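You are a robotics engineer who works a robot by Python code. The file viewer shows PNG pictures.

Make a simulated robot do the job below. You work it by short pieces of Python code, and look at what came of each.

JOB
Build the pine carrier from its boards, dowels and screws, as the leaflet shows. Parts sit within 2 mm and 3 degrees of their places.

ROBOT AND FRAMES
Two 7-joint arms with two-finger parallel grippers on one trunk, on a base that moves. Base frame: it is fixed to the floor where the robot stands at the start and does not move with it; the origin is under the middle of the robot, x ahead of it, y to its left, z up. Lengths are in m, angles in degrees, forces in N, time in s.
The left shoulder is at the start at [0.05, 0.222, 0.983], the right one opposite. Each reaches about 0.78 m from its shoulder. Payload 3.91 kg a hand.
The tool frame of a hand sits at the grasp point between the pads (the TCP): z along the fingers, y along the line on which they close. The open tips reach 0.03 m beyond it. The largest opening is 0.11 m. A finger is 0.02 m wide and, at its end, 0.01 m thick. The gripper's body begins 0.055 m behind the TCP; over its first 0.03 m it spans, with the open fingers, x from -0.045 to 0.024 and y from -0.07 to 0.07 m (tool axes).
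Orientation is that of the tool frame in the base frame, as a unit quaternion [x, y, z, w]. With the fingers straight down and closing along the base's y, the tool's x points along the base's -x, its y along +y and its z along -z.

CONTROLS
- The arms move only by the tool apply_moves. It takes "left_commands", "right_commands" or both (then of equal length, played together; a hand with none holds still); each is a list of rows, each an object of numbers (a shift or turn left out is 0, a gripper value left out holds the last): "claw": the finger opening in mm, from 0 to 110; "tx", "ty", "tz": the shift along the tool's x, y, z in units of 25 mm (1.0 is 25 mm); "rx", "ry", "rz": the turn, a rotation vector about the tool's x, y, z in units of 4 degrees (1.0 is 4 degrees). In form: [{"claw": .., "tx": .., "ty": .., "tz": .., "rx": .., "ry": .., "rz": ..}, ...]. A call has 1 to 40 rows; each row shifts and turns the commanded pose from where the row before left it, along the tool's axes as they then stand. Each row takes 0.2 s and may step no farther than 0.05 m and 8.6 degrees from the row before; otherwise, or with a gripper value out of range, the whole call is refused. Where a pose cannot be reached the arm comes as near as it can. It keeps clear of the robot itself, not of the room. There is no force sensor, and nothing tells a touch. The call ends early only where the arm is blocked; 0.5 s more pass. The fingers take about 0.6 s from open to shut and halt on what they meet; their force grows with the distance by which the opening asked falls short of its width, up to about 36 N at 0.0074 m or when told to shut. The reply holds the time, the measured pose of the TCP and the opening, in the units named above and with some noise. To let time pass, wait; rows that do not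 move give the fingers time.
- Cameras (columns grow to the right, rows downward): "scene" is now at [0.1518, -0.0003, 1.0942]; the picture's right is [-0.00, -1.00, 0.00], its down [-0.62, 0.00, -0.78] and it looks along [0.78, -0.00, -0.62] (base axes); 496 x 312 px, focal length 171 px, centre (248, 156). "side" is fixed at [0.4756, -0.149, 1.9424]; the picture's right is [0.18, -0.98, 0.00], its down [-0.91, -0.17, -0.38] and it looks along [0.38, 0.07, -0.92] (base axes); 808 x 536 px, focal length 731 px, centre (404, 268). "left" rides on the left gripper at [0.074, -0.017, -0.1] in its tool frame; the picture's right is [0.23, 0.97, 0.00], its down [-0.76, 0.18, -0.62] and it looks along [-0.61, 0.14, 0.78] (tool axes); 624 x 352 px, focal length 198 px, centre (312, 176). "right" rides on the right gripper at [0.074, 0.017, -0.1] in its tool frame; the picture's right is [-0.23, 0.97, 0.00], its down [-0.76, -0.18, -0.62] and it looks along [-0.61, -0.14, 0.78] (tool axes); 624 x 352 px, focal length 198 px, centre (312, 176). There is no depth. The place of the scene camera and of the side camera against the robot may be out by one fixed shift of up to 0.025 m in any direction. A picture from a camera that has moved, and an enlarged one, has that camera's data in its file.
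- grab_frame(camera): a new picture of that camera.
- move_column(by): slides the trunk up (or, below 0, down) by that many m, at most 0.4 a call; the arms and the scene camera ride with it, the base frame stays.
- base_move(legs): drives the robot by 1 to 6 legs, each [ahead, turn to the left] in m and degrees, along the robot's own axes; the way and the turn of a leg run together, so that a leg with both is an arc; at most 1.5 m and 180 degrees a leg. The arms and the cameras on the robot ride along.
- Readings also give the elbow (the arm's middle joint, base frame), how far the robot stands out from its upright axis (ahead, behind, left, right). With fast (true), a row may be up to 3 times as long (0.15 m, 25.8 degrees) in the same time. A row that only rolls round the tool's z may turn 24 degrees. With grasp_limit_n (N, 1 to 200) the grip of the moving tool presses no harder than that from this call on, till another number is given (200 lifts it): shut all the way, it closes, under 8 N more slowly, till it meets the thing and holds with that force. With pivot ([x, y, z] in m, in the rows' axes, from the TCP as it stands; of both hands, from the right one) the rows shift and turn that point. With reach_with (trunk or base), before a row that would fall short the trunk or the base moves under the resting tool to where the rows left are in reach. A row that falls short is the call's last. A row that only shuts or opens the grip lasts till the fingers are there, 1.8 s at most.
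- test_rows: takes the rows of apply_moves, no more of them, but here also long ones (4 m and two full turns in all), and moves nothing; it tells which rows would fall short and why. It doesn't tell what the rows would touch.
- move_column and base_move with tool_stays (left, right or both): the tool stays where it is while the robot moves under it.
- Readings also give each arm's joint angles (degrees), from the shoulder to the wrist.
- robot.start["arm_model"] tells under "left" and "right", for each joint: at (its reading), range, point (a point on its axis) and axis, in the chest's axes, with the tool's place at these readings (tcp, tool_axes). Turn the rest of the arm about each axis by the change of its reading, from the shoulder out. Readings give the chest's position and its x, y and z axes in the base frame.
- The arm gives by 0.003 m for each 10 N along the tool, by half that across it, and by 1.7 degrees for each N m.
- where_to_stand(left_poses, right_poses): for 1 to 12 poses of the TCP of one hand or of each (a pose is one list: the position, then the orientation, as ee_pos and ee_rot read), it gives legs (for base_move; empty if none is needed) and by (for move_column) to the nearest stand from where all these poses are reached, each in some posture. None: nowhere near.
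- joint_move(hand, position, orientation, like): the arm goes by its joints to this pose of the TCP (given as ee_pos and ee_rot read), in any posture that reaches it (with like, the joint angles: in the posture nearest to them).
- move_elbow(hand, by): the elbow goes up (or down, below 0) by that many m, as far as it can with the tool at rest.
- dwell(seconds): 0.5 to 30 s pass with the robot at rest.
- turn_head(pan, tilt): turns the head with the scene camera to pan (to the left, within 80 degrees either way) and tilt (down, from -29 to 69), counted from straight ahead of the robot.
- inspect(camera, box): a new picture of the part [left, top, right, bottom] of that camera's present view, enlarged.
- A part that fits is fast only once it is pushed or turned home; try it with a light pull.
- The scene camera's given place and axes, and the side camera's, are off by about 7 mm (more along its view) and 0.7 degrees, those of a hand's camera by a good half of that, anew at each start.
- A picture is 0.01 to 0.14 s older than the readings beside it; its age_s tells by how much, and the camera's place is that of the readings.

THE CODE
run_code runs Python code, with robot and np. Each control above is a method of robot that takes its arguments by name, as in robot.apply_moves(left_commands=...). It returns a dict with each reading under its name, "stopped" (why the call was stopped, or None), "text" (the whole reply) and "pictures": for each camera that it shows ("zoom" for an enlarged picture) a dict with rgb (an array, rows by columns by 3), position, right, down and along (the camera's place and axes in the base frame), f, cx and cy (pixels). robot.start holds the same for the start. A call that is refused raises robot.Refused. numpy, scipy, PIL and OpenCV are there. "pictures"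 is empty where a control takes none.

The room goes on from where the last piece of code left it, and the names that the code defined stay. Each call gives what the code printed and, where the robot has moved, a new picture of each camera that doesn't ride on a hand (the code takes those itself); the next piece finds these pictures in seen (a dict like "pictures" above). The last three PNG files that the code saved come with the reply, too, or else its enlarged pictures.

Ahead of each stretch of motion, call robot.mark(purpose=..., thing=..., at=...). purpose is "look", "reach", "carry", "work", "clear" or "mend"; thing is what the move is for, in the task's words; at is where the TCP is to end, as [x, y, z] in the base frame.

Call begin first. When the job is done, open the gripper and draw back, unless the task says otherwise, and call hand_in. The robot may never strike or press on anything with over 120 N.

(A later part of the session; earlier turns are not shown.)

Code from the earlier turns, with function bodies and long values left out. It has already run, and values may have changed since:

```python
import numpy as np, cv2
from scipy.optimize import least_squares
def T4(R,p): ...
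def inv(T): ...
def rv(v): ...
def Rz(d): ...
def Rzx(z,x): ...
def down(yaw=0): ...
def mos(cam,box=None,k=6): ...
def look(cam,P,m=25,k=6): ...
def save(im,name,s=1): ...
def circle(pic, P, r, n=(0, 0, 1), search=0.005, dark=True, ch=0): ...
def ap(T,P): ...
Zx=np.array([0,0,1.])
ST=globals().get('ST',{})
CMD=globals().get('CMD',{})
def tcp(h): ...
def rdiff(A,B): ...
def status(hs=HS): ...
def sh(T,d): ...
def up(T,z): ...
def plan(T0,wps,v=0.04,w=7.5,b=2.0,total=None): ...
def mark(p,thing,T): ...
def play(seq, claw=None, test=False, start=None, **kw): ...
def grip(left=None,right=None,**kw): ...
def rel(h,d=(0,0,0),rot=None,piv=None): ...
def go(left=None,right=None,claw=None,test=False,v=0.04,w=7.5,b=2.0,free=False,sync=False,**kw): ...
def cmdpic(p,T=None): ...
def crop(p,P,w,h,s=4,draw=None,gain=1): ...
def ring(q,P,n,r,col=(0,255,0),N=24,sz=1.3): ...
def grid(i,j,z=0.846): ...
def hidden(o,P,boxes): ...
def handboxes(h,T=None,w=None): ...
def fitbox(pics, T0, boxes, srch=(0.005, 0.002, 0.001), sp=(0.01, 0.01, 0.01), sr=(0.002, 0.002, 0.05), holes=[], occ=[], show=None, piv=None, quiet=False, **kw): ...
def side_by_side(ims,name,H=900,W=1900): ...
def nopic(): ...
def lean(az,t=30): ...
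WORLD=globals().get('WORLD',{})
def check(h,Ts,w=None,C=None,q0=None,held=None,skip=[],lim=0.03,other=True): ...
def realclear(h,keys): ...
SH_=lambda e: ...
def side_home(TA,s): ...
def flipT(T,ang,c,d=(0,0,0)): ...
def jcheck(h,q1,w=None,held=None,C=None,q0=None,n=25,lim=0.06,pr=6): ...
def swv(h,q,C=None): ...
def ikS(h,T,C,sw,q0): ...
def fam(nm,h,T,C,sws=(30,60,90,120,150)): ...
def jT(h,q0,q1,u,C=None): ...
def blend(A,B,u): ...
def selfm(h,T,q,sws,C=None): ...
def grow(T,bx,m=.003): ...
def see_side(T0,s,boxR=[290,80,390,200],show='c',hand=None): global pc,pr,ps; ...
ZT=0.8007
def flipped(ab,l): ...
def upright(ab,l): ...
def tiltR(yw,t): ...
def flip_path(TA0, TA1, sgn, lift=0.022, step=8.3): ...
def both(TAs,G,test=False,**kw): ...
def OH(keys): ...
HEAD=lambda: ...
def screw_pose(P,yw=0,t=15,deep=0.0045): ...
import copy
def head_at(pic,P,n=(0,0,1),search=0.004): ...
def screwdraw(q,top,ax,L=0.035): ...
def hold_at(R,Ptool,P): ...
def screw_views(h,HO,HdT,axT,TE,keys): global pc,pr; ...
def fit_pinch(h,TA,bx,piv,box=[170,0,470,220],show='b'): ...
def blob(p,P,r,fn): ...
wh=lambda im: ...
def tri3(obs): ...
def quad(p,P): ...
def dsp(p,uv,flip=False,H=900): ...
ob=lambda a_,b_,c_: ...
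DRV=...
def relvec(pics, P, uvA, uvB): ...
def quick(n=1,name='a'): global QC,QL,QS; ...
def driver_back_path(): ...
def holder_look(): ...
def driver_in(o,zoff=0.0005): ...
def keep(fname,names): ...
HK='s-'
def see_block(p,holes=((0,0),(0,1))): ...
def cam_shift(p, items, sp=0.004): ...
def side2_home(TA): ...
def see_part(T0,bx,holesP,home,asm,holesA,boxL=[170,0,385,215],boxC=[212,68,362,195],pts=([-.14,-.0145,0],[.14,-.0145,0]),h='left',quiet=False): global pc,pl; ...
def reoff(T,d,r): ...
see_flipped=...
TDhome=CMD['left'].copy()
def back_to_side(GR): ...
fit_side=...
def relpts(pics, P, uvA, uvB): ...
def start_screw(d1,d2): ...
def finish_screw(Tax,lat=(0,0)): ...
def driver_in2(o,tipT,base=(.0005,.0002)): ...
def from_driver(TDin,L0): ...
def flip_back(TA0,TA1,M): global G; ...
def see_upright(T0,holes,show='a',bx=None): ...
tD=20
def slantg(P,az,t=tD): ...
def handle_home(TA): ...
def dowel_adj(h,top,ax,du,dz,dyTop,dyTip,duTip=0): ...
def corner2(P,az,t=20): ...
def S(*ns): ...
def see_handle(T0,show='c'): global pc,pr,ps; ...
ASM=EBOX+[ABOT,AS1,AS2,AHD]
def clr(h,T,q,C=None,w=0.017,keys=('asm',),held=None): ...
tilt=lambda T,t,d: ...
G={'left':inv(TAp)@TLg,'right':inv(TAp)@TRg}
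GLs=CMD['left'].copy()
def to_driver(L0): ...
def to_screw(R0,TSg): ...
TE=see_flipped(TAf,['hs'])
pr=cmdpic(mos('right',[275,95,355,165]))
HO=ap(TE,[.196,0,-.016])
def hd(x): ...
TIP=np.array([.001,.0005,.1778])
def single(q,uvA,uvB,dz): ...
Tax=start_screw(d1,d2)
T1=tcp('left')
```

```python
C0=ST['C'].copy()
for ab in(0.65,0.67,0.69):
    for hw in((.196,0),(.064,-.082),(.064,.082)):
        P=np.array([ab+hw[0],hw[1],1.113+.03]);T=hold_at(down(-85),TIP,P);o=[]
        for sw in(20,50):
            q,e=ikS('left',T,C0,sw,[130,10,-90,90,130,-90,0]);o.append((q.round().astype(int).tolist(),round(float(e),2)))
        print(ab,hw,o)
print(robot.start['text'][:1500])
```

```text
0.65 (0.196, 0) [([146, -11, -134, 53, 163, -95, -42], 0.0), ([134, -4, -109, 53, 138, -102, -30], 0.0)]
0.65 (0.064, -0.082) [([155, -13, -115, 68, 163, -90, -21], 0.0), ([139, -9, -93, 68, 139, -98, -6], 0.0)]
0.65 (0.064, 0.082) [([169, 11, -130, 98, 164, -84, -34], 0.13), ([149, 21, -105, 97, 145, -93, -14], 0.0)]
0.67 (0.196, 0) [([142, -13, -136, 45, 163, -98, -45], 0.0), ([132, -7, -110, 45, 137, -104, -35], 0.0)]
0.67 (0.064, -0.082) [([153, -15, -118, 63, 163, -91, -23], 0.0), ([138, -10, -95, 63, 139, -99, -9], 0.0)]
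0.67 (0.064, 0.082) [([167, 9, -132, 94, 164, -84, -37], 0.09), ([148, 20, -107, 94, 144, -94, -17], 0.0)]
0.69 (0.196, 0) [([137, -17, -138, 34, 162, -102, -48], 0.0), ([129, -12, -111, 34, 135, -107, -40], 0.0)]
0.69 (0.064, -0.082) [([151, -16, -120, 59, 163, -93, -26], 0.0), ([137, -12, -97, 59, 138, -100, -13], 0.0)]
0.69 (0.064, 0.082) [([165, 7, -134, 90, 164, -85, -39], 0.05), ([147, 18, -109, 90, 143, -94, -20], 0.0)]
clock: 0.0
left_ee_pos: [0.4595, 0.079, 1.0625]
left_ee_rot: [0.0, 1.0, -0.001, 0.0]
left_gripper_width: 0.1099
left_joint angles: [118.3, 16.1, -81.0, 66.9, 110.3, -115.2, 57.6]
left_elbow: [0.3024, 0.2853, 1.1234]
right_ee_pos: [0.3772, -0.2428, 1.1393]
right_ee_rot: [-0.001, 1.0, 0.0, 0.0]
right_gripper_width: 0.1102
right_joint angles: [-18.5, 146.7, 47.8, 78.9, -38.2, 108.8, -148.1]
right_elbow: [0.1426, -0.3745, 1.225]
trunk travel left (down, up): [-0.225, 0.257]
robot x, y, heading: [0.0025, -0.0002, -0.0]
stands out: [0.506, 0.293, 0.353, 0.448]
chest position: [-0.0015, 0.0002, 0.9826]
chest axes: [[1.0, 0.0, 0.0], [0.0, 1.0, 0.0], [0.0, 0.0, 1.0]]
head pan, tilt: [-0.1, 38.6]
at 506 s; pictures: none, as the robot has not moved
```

```python
Thov=up(TDhome,.075)
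wpL=[(rel('left',[0,0,.026]),0.009),(rel('left',[.003,.003,.055]),.016),T4(down(-72),[.76,.11,1.32]),T4(down(-55),[0.87,0.22,1.28]),T4(down(-28),[0.98,0.33,1.13]),up(Thov,0.025),(Thov,0.01)]
sL=plan(CMD['left'],wpL,w=8.4)
WORLD['drivers']=(WORLD['drivers'][0],[WORLD['drivers'][1][0],WORLD['drivers'][1][2]]) if len(WORLD['drivers'][1])==3 else WORLD['drivers']
check('left',sL[3:],held=DRV,other=False,lim=0.05);r=play({'left':sL},test=True)
if 'short' not in r['text']:
    mark('carry','screwdriver',Thov);play({'left':sL});status(['left'])
    q,pr_,o=holder_look();pcz=look('scene',np.array([[.997,.414,.87],[.997,.414,.9]]),m=12);ph=look('scene',HO,m=10)
    side_by_side([q,pcz,ph],'a',H=900)
```

```text
left 22 rows, end q [ 90.  36. -88.  42.  88. -92. -13.] limit margin 9 err 0.000 | body-chest 33@0, cam-chest 50@0, held-asm 7@0, held-drivers 4@21, fing-drivers 46@21
25 rows: every row is in reach
left p=[0.9973 0.4118 1.053 ] z=[-0.002  0.006 -1.   ] x=[-0.945  0.326  0.004] w=41.7 q=[ 100   35 -116   44  110  -83  -14] | meas-cmd mm [-1.1   0.63 -1.77] deg [0.15 0.2  0.05] elb [0.711 0.418 1.273]
t 510.8 chest [0.41  0.038 1.236] yaw -0.1
holder hole in tool [ 0.0014 -0.0002  0.1845] (np.float64(0.005453049168397962), np.float64(0.8194444444444444))
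at 511 s; pictures: scene, side, a.png
```

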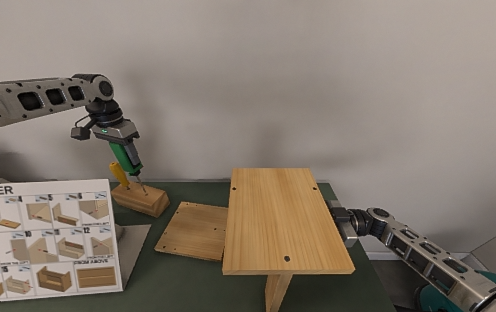

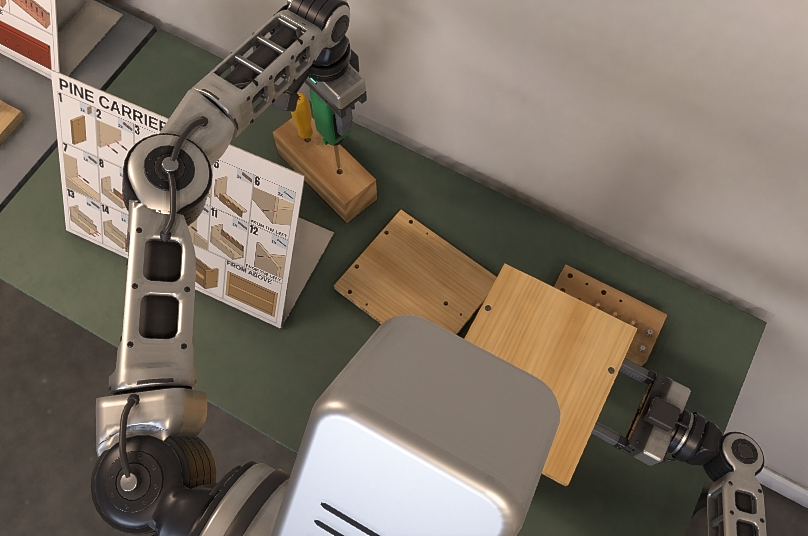

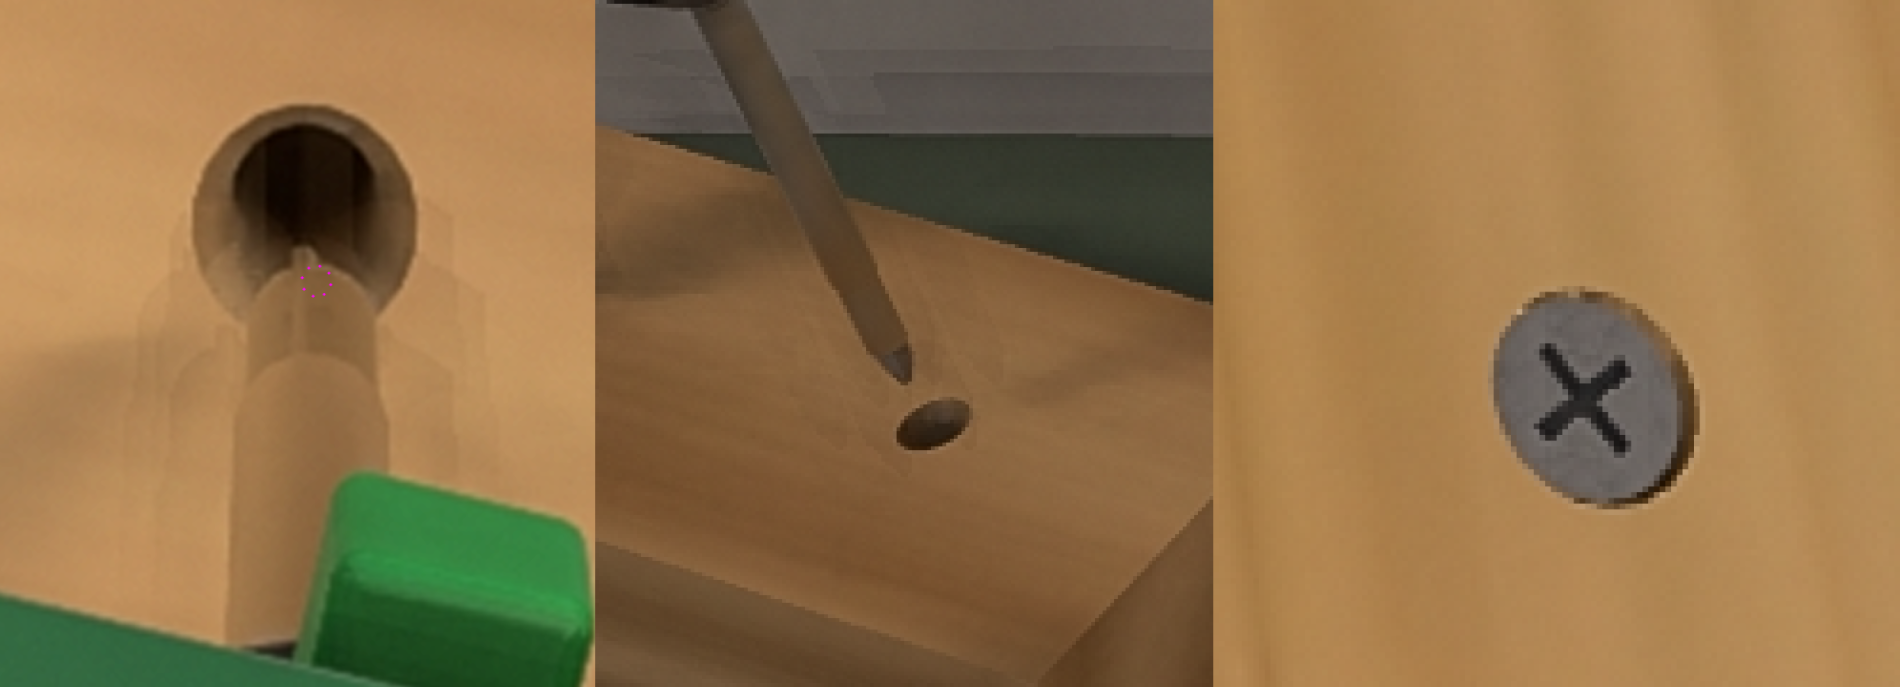

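```python
TDin=driver_in2(o,[.001,.0002,.176],base=(.0002,.0001))
TEn=see_flipped(TE,[]);print(TEn[:3,3])
GL=TEn@G['left'];GL=T4(GLs[:3,:3],[GL[0,3],GL[1,3]+.001,GLs[2,3]]);print(GL[:3,3],GLs[:3,3])
def from_driver(TDin,L0):
    return [(up(TDin,0.001),.0004),(up(TDin,0.02),0.015),up(TDin,0.125),T4(down(-62),[0.88,0.24,1.13]),T4(rv([55,0,0])@L0[:3,:3],[L0[0,3]+.003,0.165,1.02]),(T4(rv([18,0,0])@L0[:3,:3],L0[:3,3]+[0,.03,.013]),.025),(L0,0.010)]
sL=plan(CMD['left'],from_driver(TDin,GL),w=8.4)
check('left',sL[4:],w=.104,other=False,lim=0.05);r=play({'left':sL},test=True)
print([clr('left',T,ST['left_joint angles'],w=.104,keys=('asm',)).get('fing-asm') for T in sL]);print([T[2,3].round(3) for T in sL])
pl=mos('left',[250,40,380,170]);save(pl,'a',.8)
```

```text
left p=[0.9967 0.4124 0.9779] z=[ 0.004 -0.002 -1.   ] x=[-0.945  0.326 -0.004] w=41.7 q=[  91   35 -114   42  108  -76  -15] | meas-cmd mm [-0.64  0.38 -2.36] deg [0.01 0.02 0.04] elb [0.713 0.416 1.234]
t 513.4 chest [0.41  0.038 1.236] yaw -0.1
box p [ 0.8788 -0.0095  1.0805] shift mm [-2.23 -0.26 -0.87] rot [ 0.03 -0.28  0.28] sd [0.08 0.07 0.15] [0.12 0.06 0.04] holes 0
    0y-z-:0.00(35) 0y+z-:-0.01(35) 0x-z-:0.01(30) 0x+z-:0.01(30) 0x+z+:-0.00(28) 0x+y-:-0.02(2) 0x+y+:-0.02(2)
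tilt [-0.   -0.04  0.41]
[ 0.8788 -0.0095  1.0805]
[0.8357 0.0959 0.9404] [0.8375 0.0967 0.9404]
left 23 rows, end q [ 16.  19. -20.  79. 113. -76. -92.] limit margin 19 err 0.000 | cam-leaflet 43@0, fing-drivers 7@0, fing-asm 7@22, wrist-leaflet 31@18, fore-leaflet 33@18, cam-B 19@22, cam-table 35@22
27 rows: every row is in reach
[None, None, None, None, None, None, None, None, None, None, None, None, None, None, None, None, None, None, None, 40, 30, 21, 13, 7, 7, 7, 7]
[np.float64(0.98), np.float64(0.981), np.float64(0.982), np.float64(0.99), np.float64(1.012), np.float64(1.047), np.float64(1.083), np.float64(1.105), np.float64(1.112), np.float64(1.117), np.float64(1.122), np.float64(1.126), np.float64(1.122), np.float64(1.106), np.float64(1.085), np.float64(1.065), np.float64(1.045), np.float64(1.025), np.float64(1.008), np.float64(0.993), np.float64(0.978), np.float64(0.964), np.float64(0.954), np.float64(0.948), np.float64(0.944), np.float64(0.941), np.float64(0.94)]
at 513 s; pictures: scene, side, a.png
```

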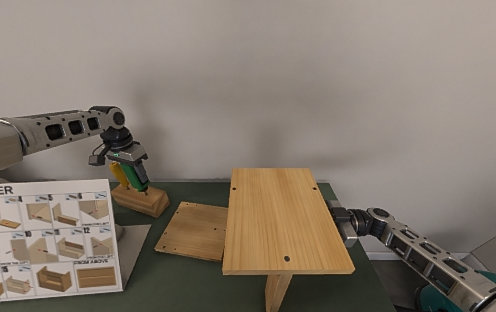

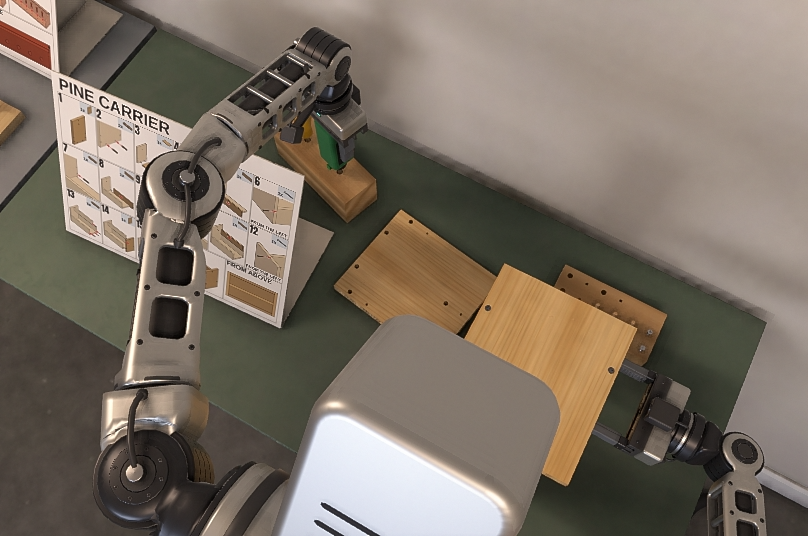

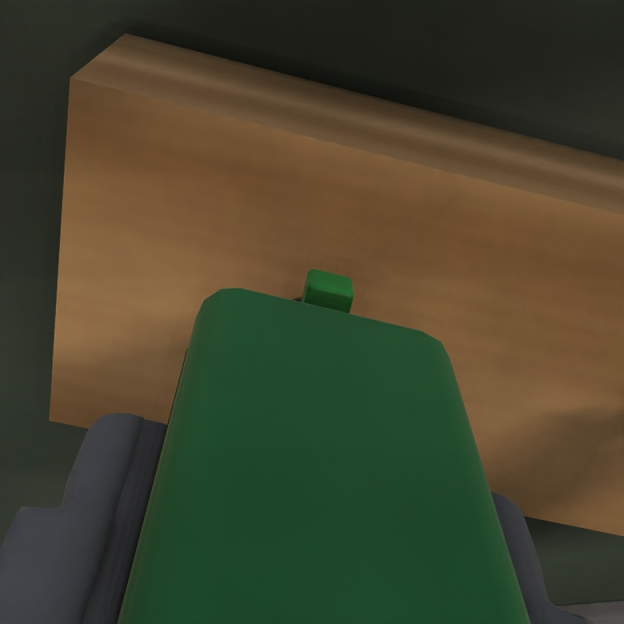

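```python
GL=T4(GLs[:3,:3],[.8383,.096,.9404])
sL=plan(CMD['left'],from_driver(TDin,GL),w=8.4)
mark('clear','screwdriver',GL);play({'left':sL},claw={'left':{0:60,9:104}});status();realclear('left',['leaflet'])
ML=fit_side('left',side_home(TE,1))
```

```text
left p=[0.8384 0.0968 0.9374] z=[ 0.002 -1.     0.001] x=[ 0.001 -0.001 -1.   ] w=103.9 q=[  32   37  -58   77  150  -58 -110] | meas-cmd mm [ 0.07  0.75 -2.98] deg [-0.03 -0.05  0.1 ] elb [0.601 0.424 1.031]
right p=[ 0.8392 -0.1147  0.9424] z=[ 0.     1.    -0.001] x=[ 0.004 -0.001 -1.   ] w=84.9 q=[  24   40  -39   73  142  -74 -105] | meas-cmd mm [ 0.44 -1.26  1.12] deg [-0.08 -0.21 -0.02] elb [ 0.568 -0.367  1.027]
t 519.5 chest [0.41  0.038 1.236] yaw -0.1
swivel 114 {'leaflet': 30}
box p [0.8378 0.0719 0.9412] shift mm [ 0.06 -0.41  0.  ] rot [-0.12 -0.28 -0.  ] sd [0.07 0.19 0.1 ] [0.18 0.09 0.29] holes 0
    0y-z+:0.00(21) 0y+z+:-0.04(19)
[[ 1.      0.0008  0.0027 -0.0008]
 [ 0.0008 -1.     -0.0022 -0.0005]
 [ 0.0027  0.0022 -1.      0.0241]
 [ 0.      0.      0.      1.    ]]
at 519 s; pictures: scene, side, 2745_zoom.png, 2746_zoom.png, 2747_zoom.png
```

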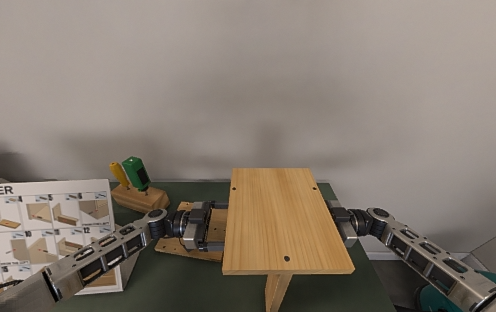

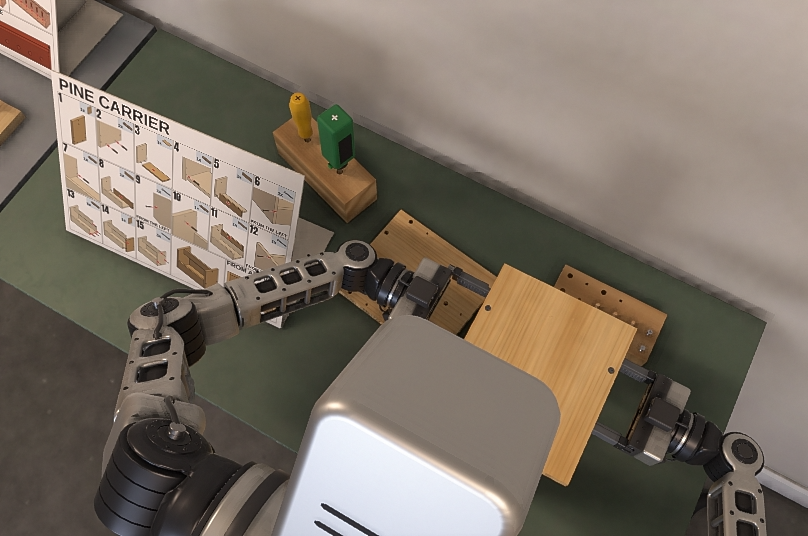

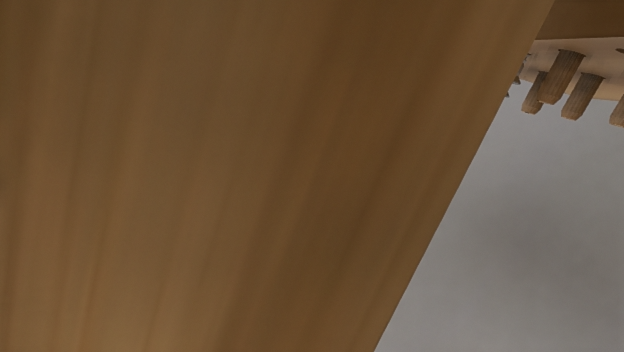

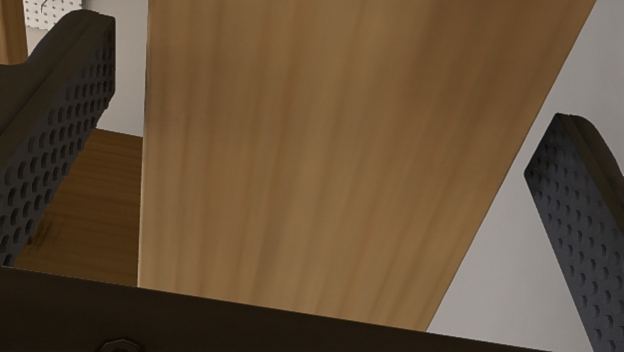

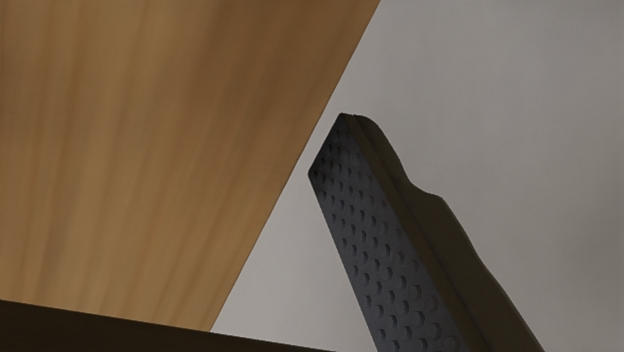

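```python
CMD['left']=sh(CMD['left'],[0,.0004,-.0024]);CMD['right']=sh(CMD['right'],[0,-.001,.0007])
TA1=upright(0.665,-0.012);TA0=T4(Rz(0.2)@flipped(0,0)[:3,:3],[.8808,-.0095,ZT+.2803])
flip_back(TA0,TA1,ML)
```

```text
left 30 rows, end q [ -9.  25. -15. 109. 111. -68.  93.] limit margin 32 err 0.000 | cam-table 34@0, cam-B 18@0, held-table -1@29, held-B 29@0
right 30 rows, end q [-13.  32.  -2. 103. 121. -82.  88.] limit margin 31 err 0.000 | 
30 rows: every row is in reach
left p=[0.7067 0.0933 0.9579] z=[ 0.008 -1.    -0.004] x=[-0.004 -0.004  1.   ] w=84.8 q=[ 10  50 -50 110 144 -44  71] | meas-cmd mm [-0.96 -0.76 -1.2 ] deg [ 0.25 -0.2   0.25] elb [0.51  0.479 1.038]
right p=[ 0.708  -0.1169  0.9533] z=[-0.01   1.    -0.002] x=[-0.007  0.002  1.   ] w=84.9 q=[ -3  55 -29 103 146 -63  69] | meas-cmd mm [ 0.59 -0.12 -1.76] deg [-0.13 -0.42  0.38] elb [ 0.466 -0.423  1.055]
t 527.1 chest [0.41  0.038 1.236] yaw -0.1
at 527 s; pictures: scene, side
```

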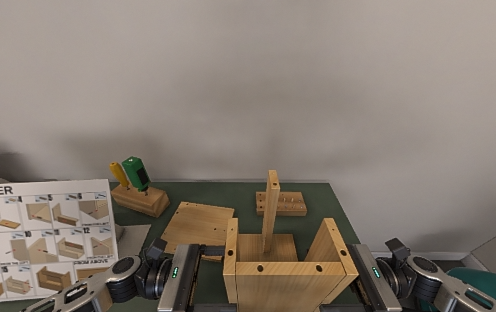

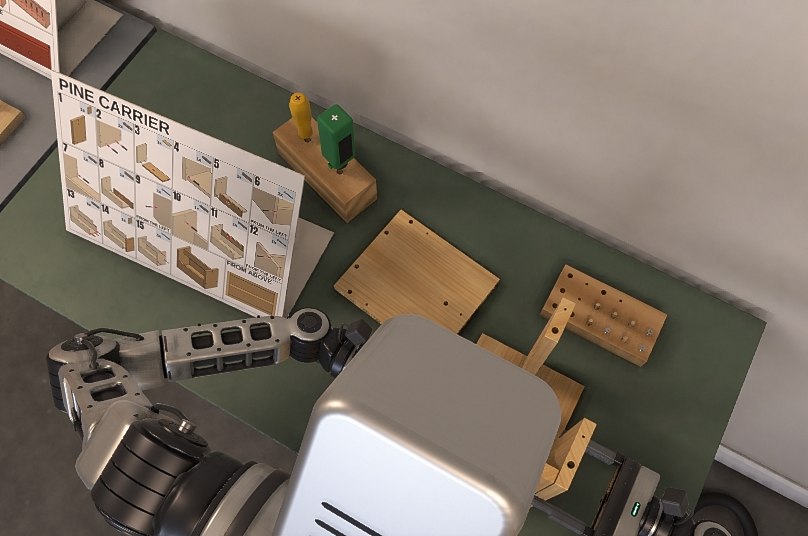

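```python
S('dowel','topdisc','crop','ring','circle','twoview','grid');print(tD)
TOPH={'b+':(.008,.04),'b-':(.008,-.04),'s+':(.028,.082),'s-':(.028,-.082),'hd':(.165,0)}
TH5=[([*v,.2803],[0,0,1],.0043) for v in TOPH.values()]
pc=mos('scene',[215,160,370,312])
TAq=fitbox([pc],TA1,ASM,holes=TH5,occ=handboxes('left')+handboxes('right'),srch=(0.005,0.002,0.001),sp=(.004,.004,.002),sr=(.01,.01,.01),show='a');print(rdiff(TAq,TA1))
```

```text
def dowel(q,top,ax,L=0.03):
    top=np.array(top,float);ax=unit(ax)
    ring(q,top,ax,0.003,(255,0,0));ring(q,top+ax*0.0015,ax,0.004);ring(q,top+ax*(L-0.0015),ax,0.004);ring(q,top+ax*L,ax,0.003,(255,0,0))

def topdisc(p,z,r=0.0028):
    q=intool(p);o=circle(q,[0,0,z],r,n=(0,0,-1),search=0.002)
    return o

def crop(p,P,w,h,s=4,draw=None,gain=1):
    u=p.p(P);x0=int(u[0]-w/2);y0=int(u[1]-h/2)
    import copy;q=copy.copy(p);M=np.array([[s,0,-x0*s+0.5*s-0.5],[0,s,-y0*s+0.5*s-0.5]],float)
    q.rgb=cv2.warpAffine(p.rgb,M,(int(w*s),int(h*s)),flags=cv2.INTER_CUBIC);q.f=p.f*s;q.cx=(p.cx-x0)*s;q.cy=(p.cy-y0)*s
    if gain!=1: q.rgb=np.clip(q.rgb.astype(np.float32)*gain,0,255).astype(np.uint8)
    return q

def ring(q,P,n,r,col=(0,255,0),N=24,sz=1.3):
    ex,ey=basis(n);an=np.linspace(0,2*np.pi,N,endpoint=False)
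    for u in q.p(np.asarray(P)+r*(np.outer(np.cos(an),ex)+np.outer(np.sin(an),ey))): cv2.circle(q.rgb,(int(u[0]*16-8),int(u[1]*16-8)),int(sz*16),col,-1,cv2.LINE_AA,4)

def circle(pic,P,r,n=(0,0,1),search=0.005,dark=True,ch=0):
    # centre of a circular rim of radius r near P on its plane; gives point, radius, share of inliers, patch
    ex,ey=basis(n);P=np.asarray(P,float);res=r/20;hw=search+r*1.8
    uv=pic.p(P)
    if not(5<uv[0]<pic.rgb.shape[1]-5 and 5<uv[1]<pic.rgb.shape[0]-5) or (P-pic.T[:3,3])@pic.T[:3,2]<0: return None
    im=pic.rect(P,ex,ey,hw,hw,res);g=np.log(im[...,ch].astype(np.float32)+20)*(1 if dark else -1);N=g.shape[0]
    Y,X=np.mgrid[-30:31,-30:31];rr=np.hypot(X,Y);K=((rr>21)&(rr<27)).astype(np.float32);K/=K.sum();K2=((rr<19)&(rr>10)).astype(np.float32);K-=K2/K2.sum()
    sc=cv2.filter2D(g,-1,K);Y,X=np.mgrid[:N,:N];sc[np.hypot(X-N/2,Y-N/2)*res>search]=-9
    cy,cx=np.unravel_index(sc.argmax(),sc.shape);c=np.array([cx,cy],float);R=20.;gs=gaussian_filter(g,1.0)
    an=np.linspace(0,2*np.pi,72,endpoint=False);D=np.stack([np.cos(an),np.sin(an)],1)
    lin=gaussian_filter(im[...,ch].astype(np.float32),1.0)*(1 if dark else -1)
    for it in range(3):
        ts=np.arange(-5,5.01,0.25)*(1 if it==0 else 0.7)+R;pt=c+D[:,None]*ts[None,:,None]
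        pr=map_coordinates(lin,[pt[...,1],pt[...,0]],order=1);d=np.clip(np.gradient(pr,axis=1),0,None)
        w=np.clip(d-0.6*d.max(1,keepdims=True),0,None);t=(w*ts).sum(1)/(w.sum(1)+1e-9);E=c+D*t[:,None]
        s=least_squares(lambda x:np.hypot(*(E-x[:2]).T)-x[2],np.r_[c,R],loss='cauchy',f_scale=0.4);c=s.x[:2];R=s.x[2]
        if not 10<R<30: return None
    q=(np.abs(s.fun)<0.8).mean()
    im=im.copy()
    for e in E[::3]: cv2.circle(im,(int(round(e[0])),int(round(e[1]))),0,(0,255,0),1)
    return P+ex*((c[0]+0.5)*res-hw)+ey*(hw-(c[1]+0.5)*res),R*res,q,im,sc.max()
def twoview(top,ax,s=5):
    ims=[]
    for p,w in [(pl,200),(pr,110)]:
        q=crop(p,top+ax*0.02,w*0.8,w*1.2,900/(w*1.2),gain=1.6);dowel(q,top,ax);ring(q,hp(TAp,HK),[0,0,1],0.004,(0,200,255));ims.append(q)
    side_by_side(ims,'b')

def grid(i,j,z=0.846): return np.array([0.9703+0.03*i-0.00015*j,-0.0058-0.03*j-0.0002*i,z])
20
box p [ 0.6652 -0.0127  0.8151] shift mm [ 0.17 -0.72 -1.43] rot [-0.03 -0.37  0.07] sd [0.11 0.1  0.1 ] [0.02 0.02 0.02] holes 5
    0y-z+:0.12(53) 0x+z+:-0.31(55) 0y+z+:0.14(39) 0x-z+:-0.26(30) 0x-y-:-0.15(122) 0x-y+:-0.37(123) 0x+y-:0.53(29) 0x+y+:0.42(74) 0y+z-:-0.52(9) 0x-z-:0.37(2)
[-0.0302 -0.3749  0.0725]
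at 527 s; pictures: a.png
```

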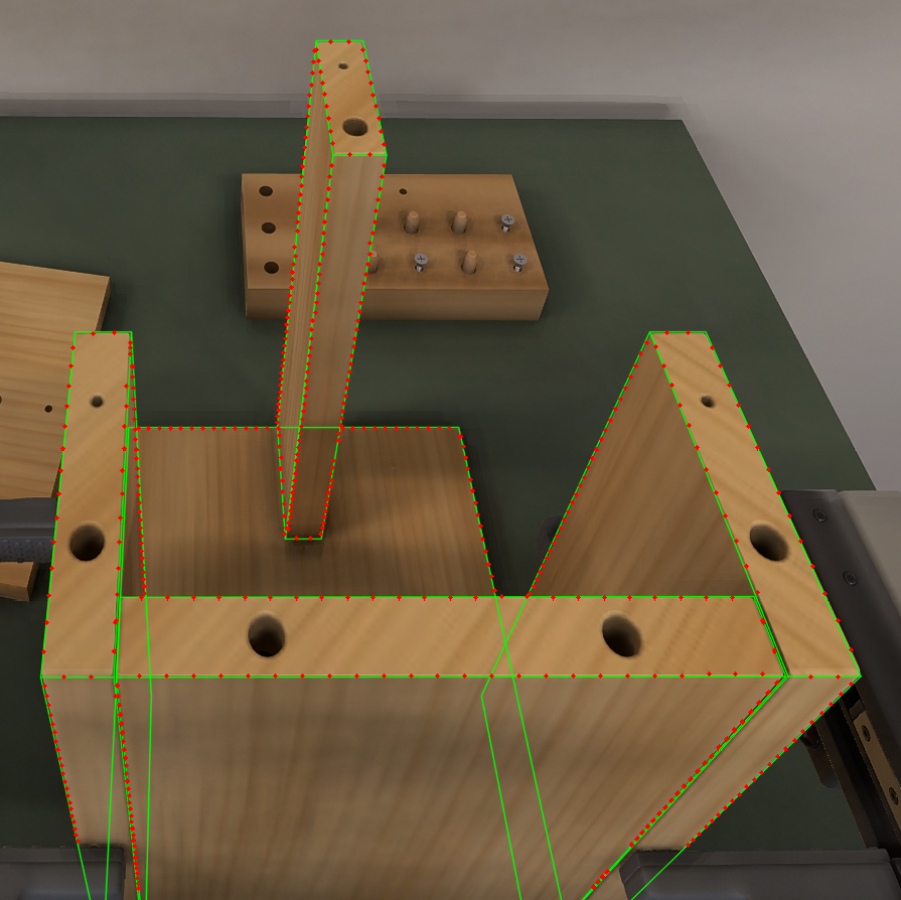

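```python
TAp=upright(0.6645,-0.0127);WORLD['asm']=(TAp,ASM)
def holeP(k): return ap(TAp,[*TOPH[k],.2803])
AZP=240
for ij in[(0,4),(1,4),(1,3),(0,2),(1,2)]:
    T=slantg(grid(*ij,.8452),AZP)
    for sw in(90,130):
        q,e=ikS('right',T,ST['C'],sw,[59,20,-76,73,81,-81,-40]);print(ij,sw,q.round().astype(int),'%.2f'%e,clr('right',T,q))
for k,az in(('s+',305),('b+',305),('b-',290),('s-',280),('hd',270)):
    T=slantg(holeP(k)+[0,0,.02],az)
    for sw in(60,100):
        q,e=ikS('right',T,ST['C'],sw,[80,30,-60,110,100,-90,0]);print(k,sw,q.round().astype(int),'%.2f'%e,clr('right',T,q,keys=('asm','chest')))
Tg=slantg(grid(0,4,.8452)+[-.0017,-.0004,0],AZP);R0=CMD['right'].copy()
wpR=[(sh(R0,[0,-.001,.001]),.0005),(T4(rv([-8,0,0])@R0[:3,:3],R0[:3,3]+[0,-.04,.006]),0.02),T4(Rzx([.05,.87,-.48],[-.75,.3,.55]),[.765,-.19,.985]),T4(Rzx([.13,.58,-.8],[-.97,-.05,-.2]),[.87,-.185,.96]),up(Tg,.055),(up(Tg,.02),.015)]
sR=plan(R0,wpR,w=8.4);check('right',sR,w=.104,lim=.05,other=False);r=play({'right':sR},test=True);nopic()
print([clr('right',T,ST['right_joint angles'],w=.104,keys=('asm',)).get('fing-asm') for T in sR])
```

```text
(0, 4) 90 [ 68  33 -90  67  87 -54 -29] 0.00 {}
(0, 4) 130 [ 45  25 -45  67  57 -75 -37] 0.00 {}
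(1, 4) 90 [ 69  27 -90  55  92 -55 -37] 0.00 {}
(1, 4) 130 [ 51  21 -46  55  59 -73 -42] 0.00 {}
(1, 3) 90 [ 70  24 -91  54  91 -54 -33] 0.00 {}
(1, 3) 130 [ 52  18 -49  54  58 -72 -39] 0.00 {}
(0, 2) 90 [ 69  26 -93  66  85 -53 -22] 0.00 {'body-asm': 40}
(0, 2) 130 [ 48  19 -50  66  55 -73 -30] 0.00 {'body-asm': 40}
(1, 2) 90 [ 70  20 -92  53  91 -54 -30] 0.00 {}
(1, 2) 130 [ 53  15 -51  53  57 -71 -36] 0.00 {}
s+ 60 [ 124   20 -108  116  133  -57  -45] 0.00 {'fing-asm': 7}
s+ 100 [ 89  20 -73 116 106 -88 -28] 0.00 {'fing-asm': 7}
b+ 60 [ 128   28 -111  125  133  -56  -46] 0.00 {'fing-asm': 7}
b+ 100 [ 89  29 -71 125 109 -87 -27] 0.00 {'fing-asm': 7}
b- 60 [ 142   44 -126  136  133  -54  -42] 0.00 {'fing-asm': 7}
b- 100 [ 88  49 -68 136 111 -87 -21] 0.00 {'fing-asm': 7}
s- 60 [ 151   50 -139  136  133  -55  -43] 0.00 {'fing-asm': 7}
s- 100 [ 87  60 -67 136 111 -87 -22] 0.00 {'fing-asm': 7}
hd 60 [ 126   31 -121  104  130  -57  -34] 0.00 {'fing-asm': 7}
hd 100 [ 90  35 -74 104 100 -86 -20] 0.00 {'fing-asm': 7}
right 30 rows, end q [ 57.  33. -67.  70.  73. -66. -29.] limit margin 28 err 0.000 | fing-asm 9@0, fing-block 22@29
30 rows: every row is in reach
[9, 9, 9, 9, 10, 22, 30, 36, 41, 46, None, None, None, None, None, None, None, None, None, None, None, None, None, None, None, None, None, None, None, None]
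at 527 s; pictures: scene, side
```

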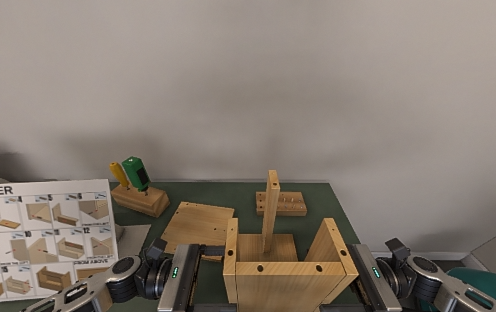

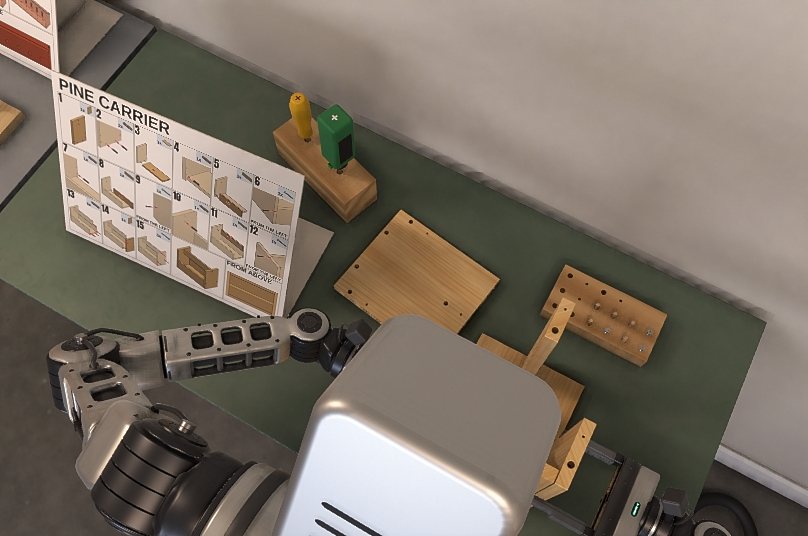

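```python
EMPTY={(0,0):.0045,(0,1):.0045,(1,0):.0045,(2,0):.0045,(2,2):.0045,(1,1):.0025,(2,1):.0025,(2,3):.0025}
SCREWS=[(0,3),(0,5),(1,5)];DOWELS=[(0,4),(1,4),(1,3),(0,2),(1,2)]
def block_view(ij,box=[215,20,420,175],name='a'):
    global pr
    pr=cmdpic(mos('right',box));its=[];occ=handboxes('right',CMD['right'])+[(np.eye(4),grid(*d,.831)-[.005,.005,0],grid(*d,.846)+[.005,.005,0]) for d in DOWELS]+[(np.eye(4),grid(*d,.831)-[.004,.004,0],grid(*d,.84)+[.004,.004,0]) for d in SCREWS];nm=[]
    for k,r_ in EMPTY.items():
        P=grid(*k,z=.831);u=pr.p(P)
        if not(35<u[0]<pr.rgb.shape[1]-35 and 35<u[1]<pr.rgb.shape[0]-35): continue
        if hidden(pr.T[:3,3],P+np.array([[0,0,0],[r_,0,0],[-r_,0,0],[0,r_,0],[0,-r_,0]])+[-.002,-.001,.0002],occ).any(): continue
        c=circle(pr,P,r_,search=.0045)
        if c and c[2]>.8 and abs(c[1]/r_-1)<.12: its.append((P,pr.p(c[0])));nm.append(k)
    nh=len(its)
    for k in SCREWS:
        P=grid(*k,z=.8392);u=pr.p(P)
        if not(35<u[0]<pr.rgb.shape[1]-35 and 35<u[1]<pr.rgb.shape[0]-35) or hidden(pr.T[:3,3],P[None]+[0,0,.002],handboxes('right',CMD['right'])).any(): continue
        c=head_at(pr,P,search=.0045)
        if c and c[2]>.85 and abs(c[1]/.00395-1)<.1: its.append((P,pr.p(c[0])));nm.append(('s',k))
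    m=CMD['right'][:3,3]-ST['right'][:3,3]
    s=least_squares(lambda d:np.r_[np.concatenate([(pr.p(P+d)-uv)/(.7 if i<nh else 4.) for i,(P,uv) in enumerate(its)]+[np.zeros(0)]),(d-m)/.001],np.zeros(3),x_scale=1e-3);d=s.x
    print('used',nm,'shift',(d*1e3).round(2),'by readings',(m*1e3).round(2),'res',[(pr.p(P+d)-uv).round(1).tolist() for P,uv in its])
    top=grid(*ij,.8452)+d;q=crop(pr,top-[0,0,.006],200,230,4,gain=1.3);ring(q,top,Zx,.003,(255,0,0));ring(q,top-[0,0,.0015],Zx,.004);ring(q,top-[0,0,.0142],Zx,.0045,(0,200,255))
    side_by_side([pr,q],name,H=800);block_view.q=q;return top
mark('reach','dowel',Tg);play({'right':sR},claw={'right':{0:104,11:16}});status()
topD=block_view((0,4))
```

```text
left p=[0.7069 0.0929 0.9575] z=[ 0.008 -1.     0.001] x=[0.    0.001 1.   ] w=84.8 q=[ 10  50 -50 109 144 -44  71] | meas-cmd mm [-0.73 -1.13 -1.63] deg [-0.04  0.01  0.24] elb [0.509 0.477 1.041]
right p=[ 0.965  -0.1332  0.8853] z=[ 0.175  0.294 -0.94 ] x=[-0.469 -0.814 -0.342] w=16.1 q=[ 51  29 -54  70  64 -73 -32] | meas-cmd mm [1.42 0.63 0.66] deg [-0.12 -0.22 -0.02] elb [ 0.675 -0.315  1.074]
t 533.8 chest [0.41  0.038 1.236] yaw -0.1
used [(0, 1), ('s', (0, 5)), ('s', (1, 5))] shift [-1.94 -0.92 -0.58] by readings [-1.42 -0.63 -0.66] res [[-0.3, 0.4], [3.8, -4.2], [2.1, -3.5]]
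at 534 s; pictures: scene, side, a.png
```

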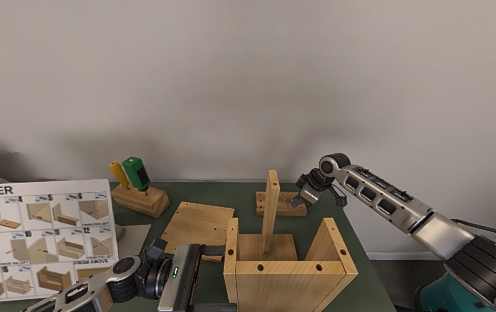

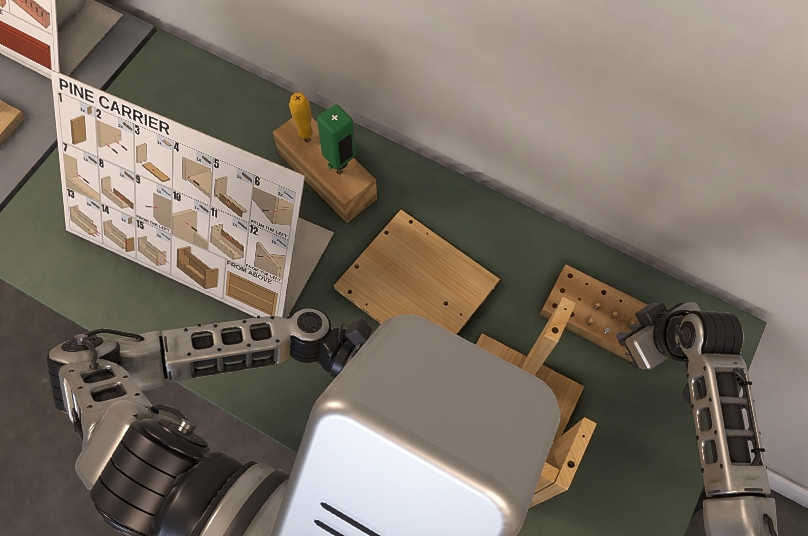

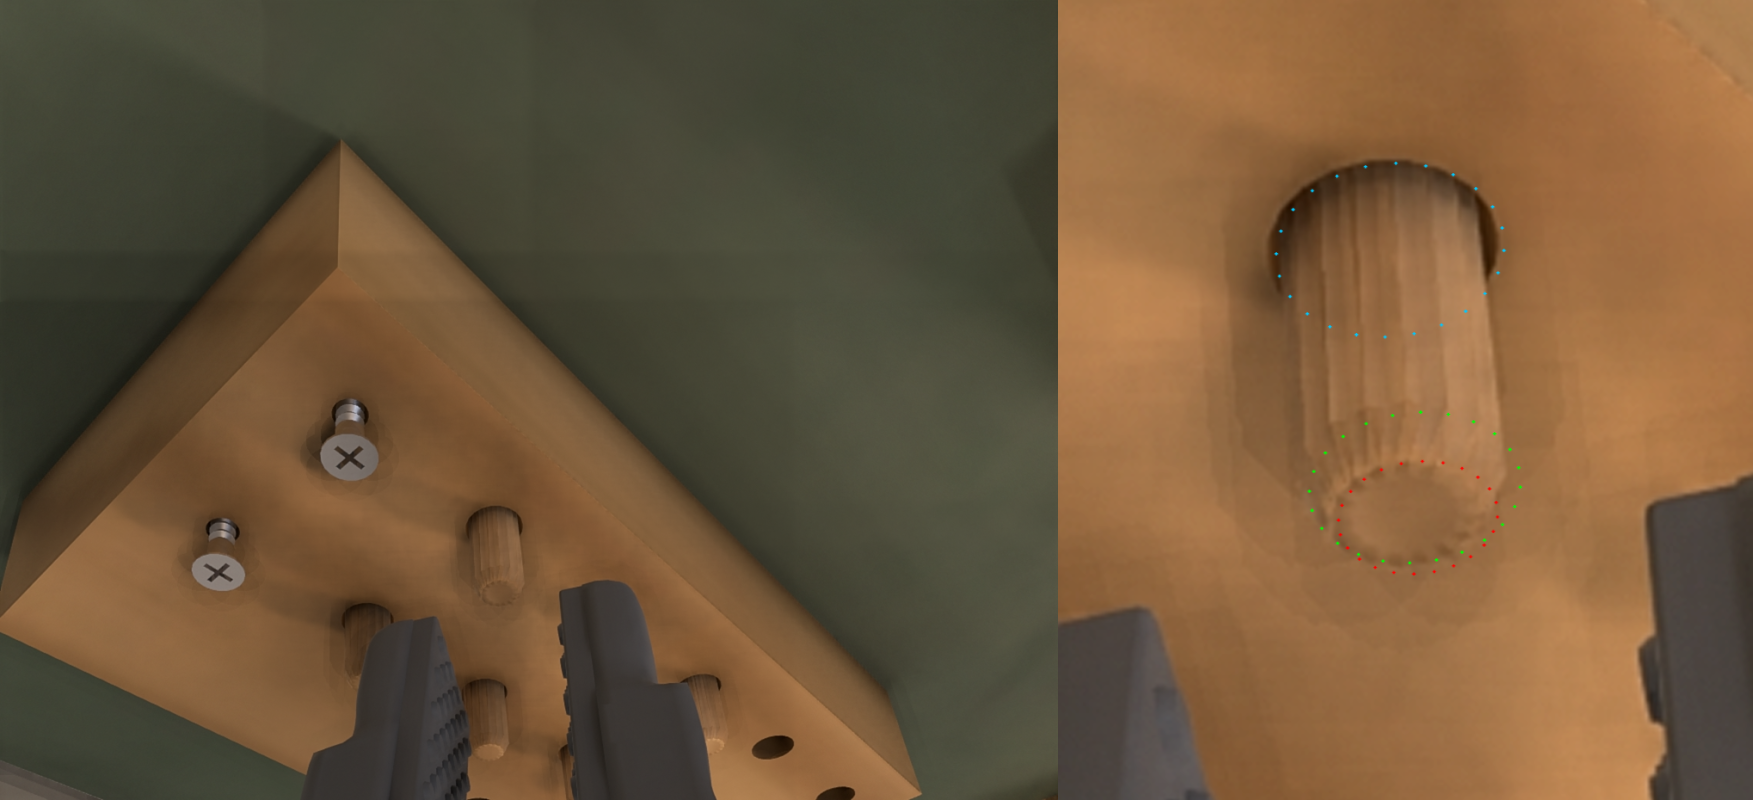

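```python
DWB=[([-.004,-.004,0],[.004,.004,.03])]
def take_dowel(ij,top,k,az,hov=.005):
    global DTop,DAx,HK,HP
    Tg=slantg(top,AZP);mark('reach','dowel',Tg)
    go(right=[(up(Tg,.008),.006),(Tg,.004)],b=1.4);grip(right=0);w=ST['right_gripper_width'];print('w',w*1e3)
    assert .004<w<.009
    DTop=ap(inv(CMD['right']),top);DAx=CMD['right'][:3,:3].T@[0,0,-1.];HK=k;HP=holeP(k)
    Th=hold_at(lean(az,20)[0],DTop,HP+[0,0,.03+hov]);Rm=lambda u:lean(AZP+(az-AZP)*u,20)[0];p0=Tg[:3,3];p1=Th[:3,3]
    wp=[(up(Tg,.003),.003),(up(Tg,.04),.014),T4(Rm(.25),[p0[0]-.015,min(p0[1],-.125),1.04])]
    wp+=[T4(Rm(.6),[.885,-.11,1.185]),(T4(Rm(.95),p1+[.025,-.025,.036]),.04)] if k!='hd' else [T4(Rm(.7),[.905,-.08,1.18])]
    wp+=[(up(Th,.012),.025),(Th,.007)]
    s=plan(CMD['right'],wp,w=8.4);check('right',s[5:-3],held=(T4(Rzx(DAx,[1,0,0]),DTop),DWB),lim=.035,skip=[('fing','block'),('held','block'),('held','table')])
    r=play({'right':s},test=True);assert 'short' not in r['text']
    mark('carry','dowel',Th);play({'right':s});DOWELS.remove(ij);EMPTY[ij]=.0045;status(['right'])
def hole_view(name='a'):
    global pr,pc,QD,HC
    pr=cmdpic(mos('right',[265,62,365,175]));pc=look('scene',np.array([HP,HP+[0,0,.04]]),m=12)
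    o=circle(pr,HP,.0043,search=.004);o2=circle(pc,HP,.0043,search=.004)
    for nm,x in(('hand',o),('head',o2)): print(nm,None if x is None else (((x[0]-HP)*1e3).round(2),round(x[1]*1e3,2),round(x[2],2)),end=' ')
    print('readings',((CMD['right'][:3,3]-ST['right'][:3,3])*1e3).round(2))
    HC=(o,o2);top=ap(CMD['right'],DTop);ax=CMD['right'][:3,:3]@DAx;QD=[]
    for p,sc in((pr,4),(pc,5)):
        q=crop(p,top+ax*0.022,800/sc,1000/sc,sc,gain=1.25);QD.append(q)
    ims=[]
    for q,x in zip(QD,HC):
        q=copy.copy(q);q.rgb=q.rgb.copy();ring(q,top+ax*.0015,ax,.004,N=16);ring(q,top,ax,.0026,(255,0,0),N=12);ring(q,top+ax*.0278,ax,.004,N=16);ring(q,top+ax*.03,ax,.0026,(255,0,0),N=12)
        if x: ring(q,x[0],Zx,x[1],(0,200,255),N=16)
        ims.append(q)
    side_by_side(ims,name,H=1000)
take_dowel((0,4),topD-CMD['right'][:3,1]*.00025,'s+',305);hole_view()
```

```text
w 6.6
right 14 rows, end q [101.  23. -79. 114. 116. -82. -31.] limit margin 21 err 0.000 | held-asm 22@13
22 rows: every row is in reach
right p=[0.6966 0.063  1.1506] z=[-0.195  0.28  -0.94 ] x=[ 0.537 -0.771 -0.341] w=6.6 q=[ 84  17 -66 115 104 -95 -25] | meas-cmd mm [-0.97  0.92 -0.57] deg [-0.02 -0.03 -0.12] elb [ 0.747 -0.256  1.215]
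t 540.8 chest [0.409 0.037 1.237] yaw -0.1
hand (array([ 1.86, -2.78,  0.  ]), np.float64(4.28), np.float64(0.83)) head (array([-1.28, -0.51,  0.  ]), np.float64(4.0), np.float64(0.51)) readings [ 0.97 -0.92  0.57]
at 541 s; pictures: scene, side, a.png
```

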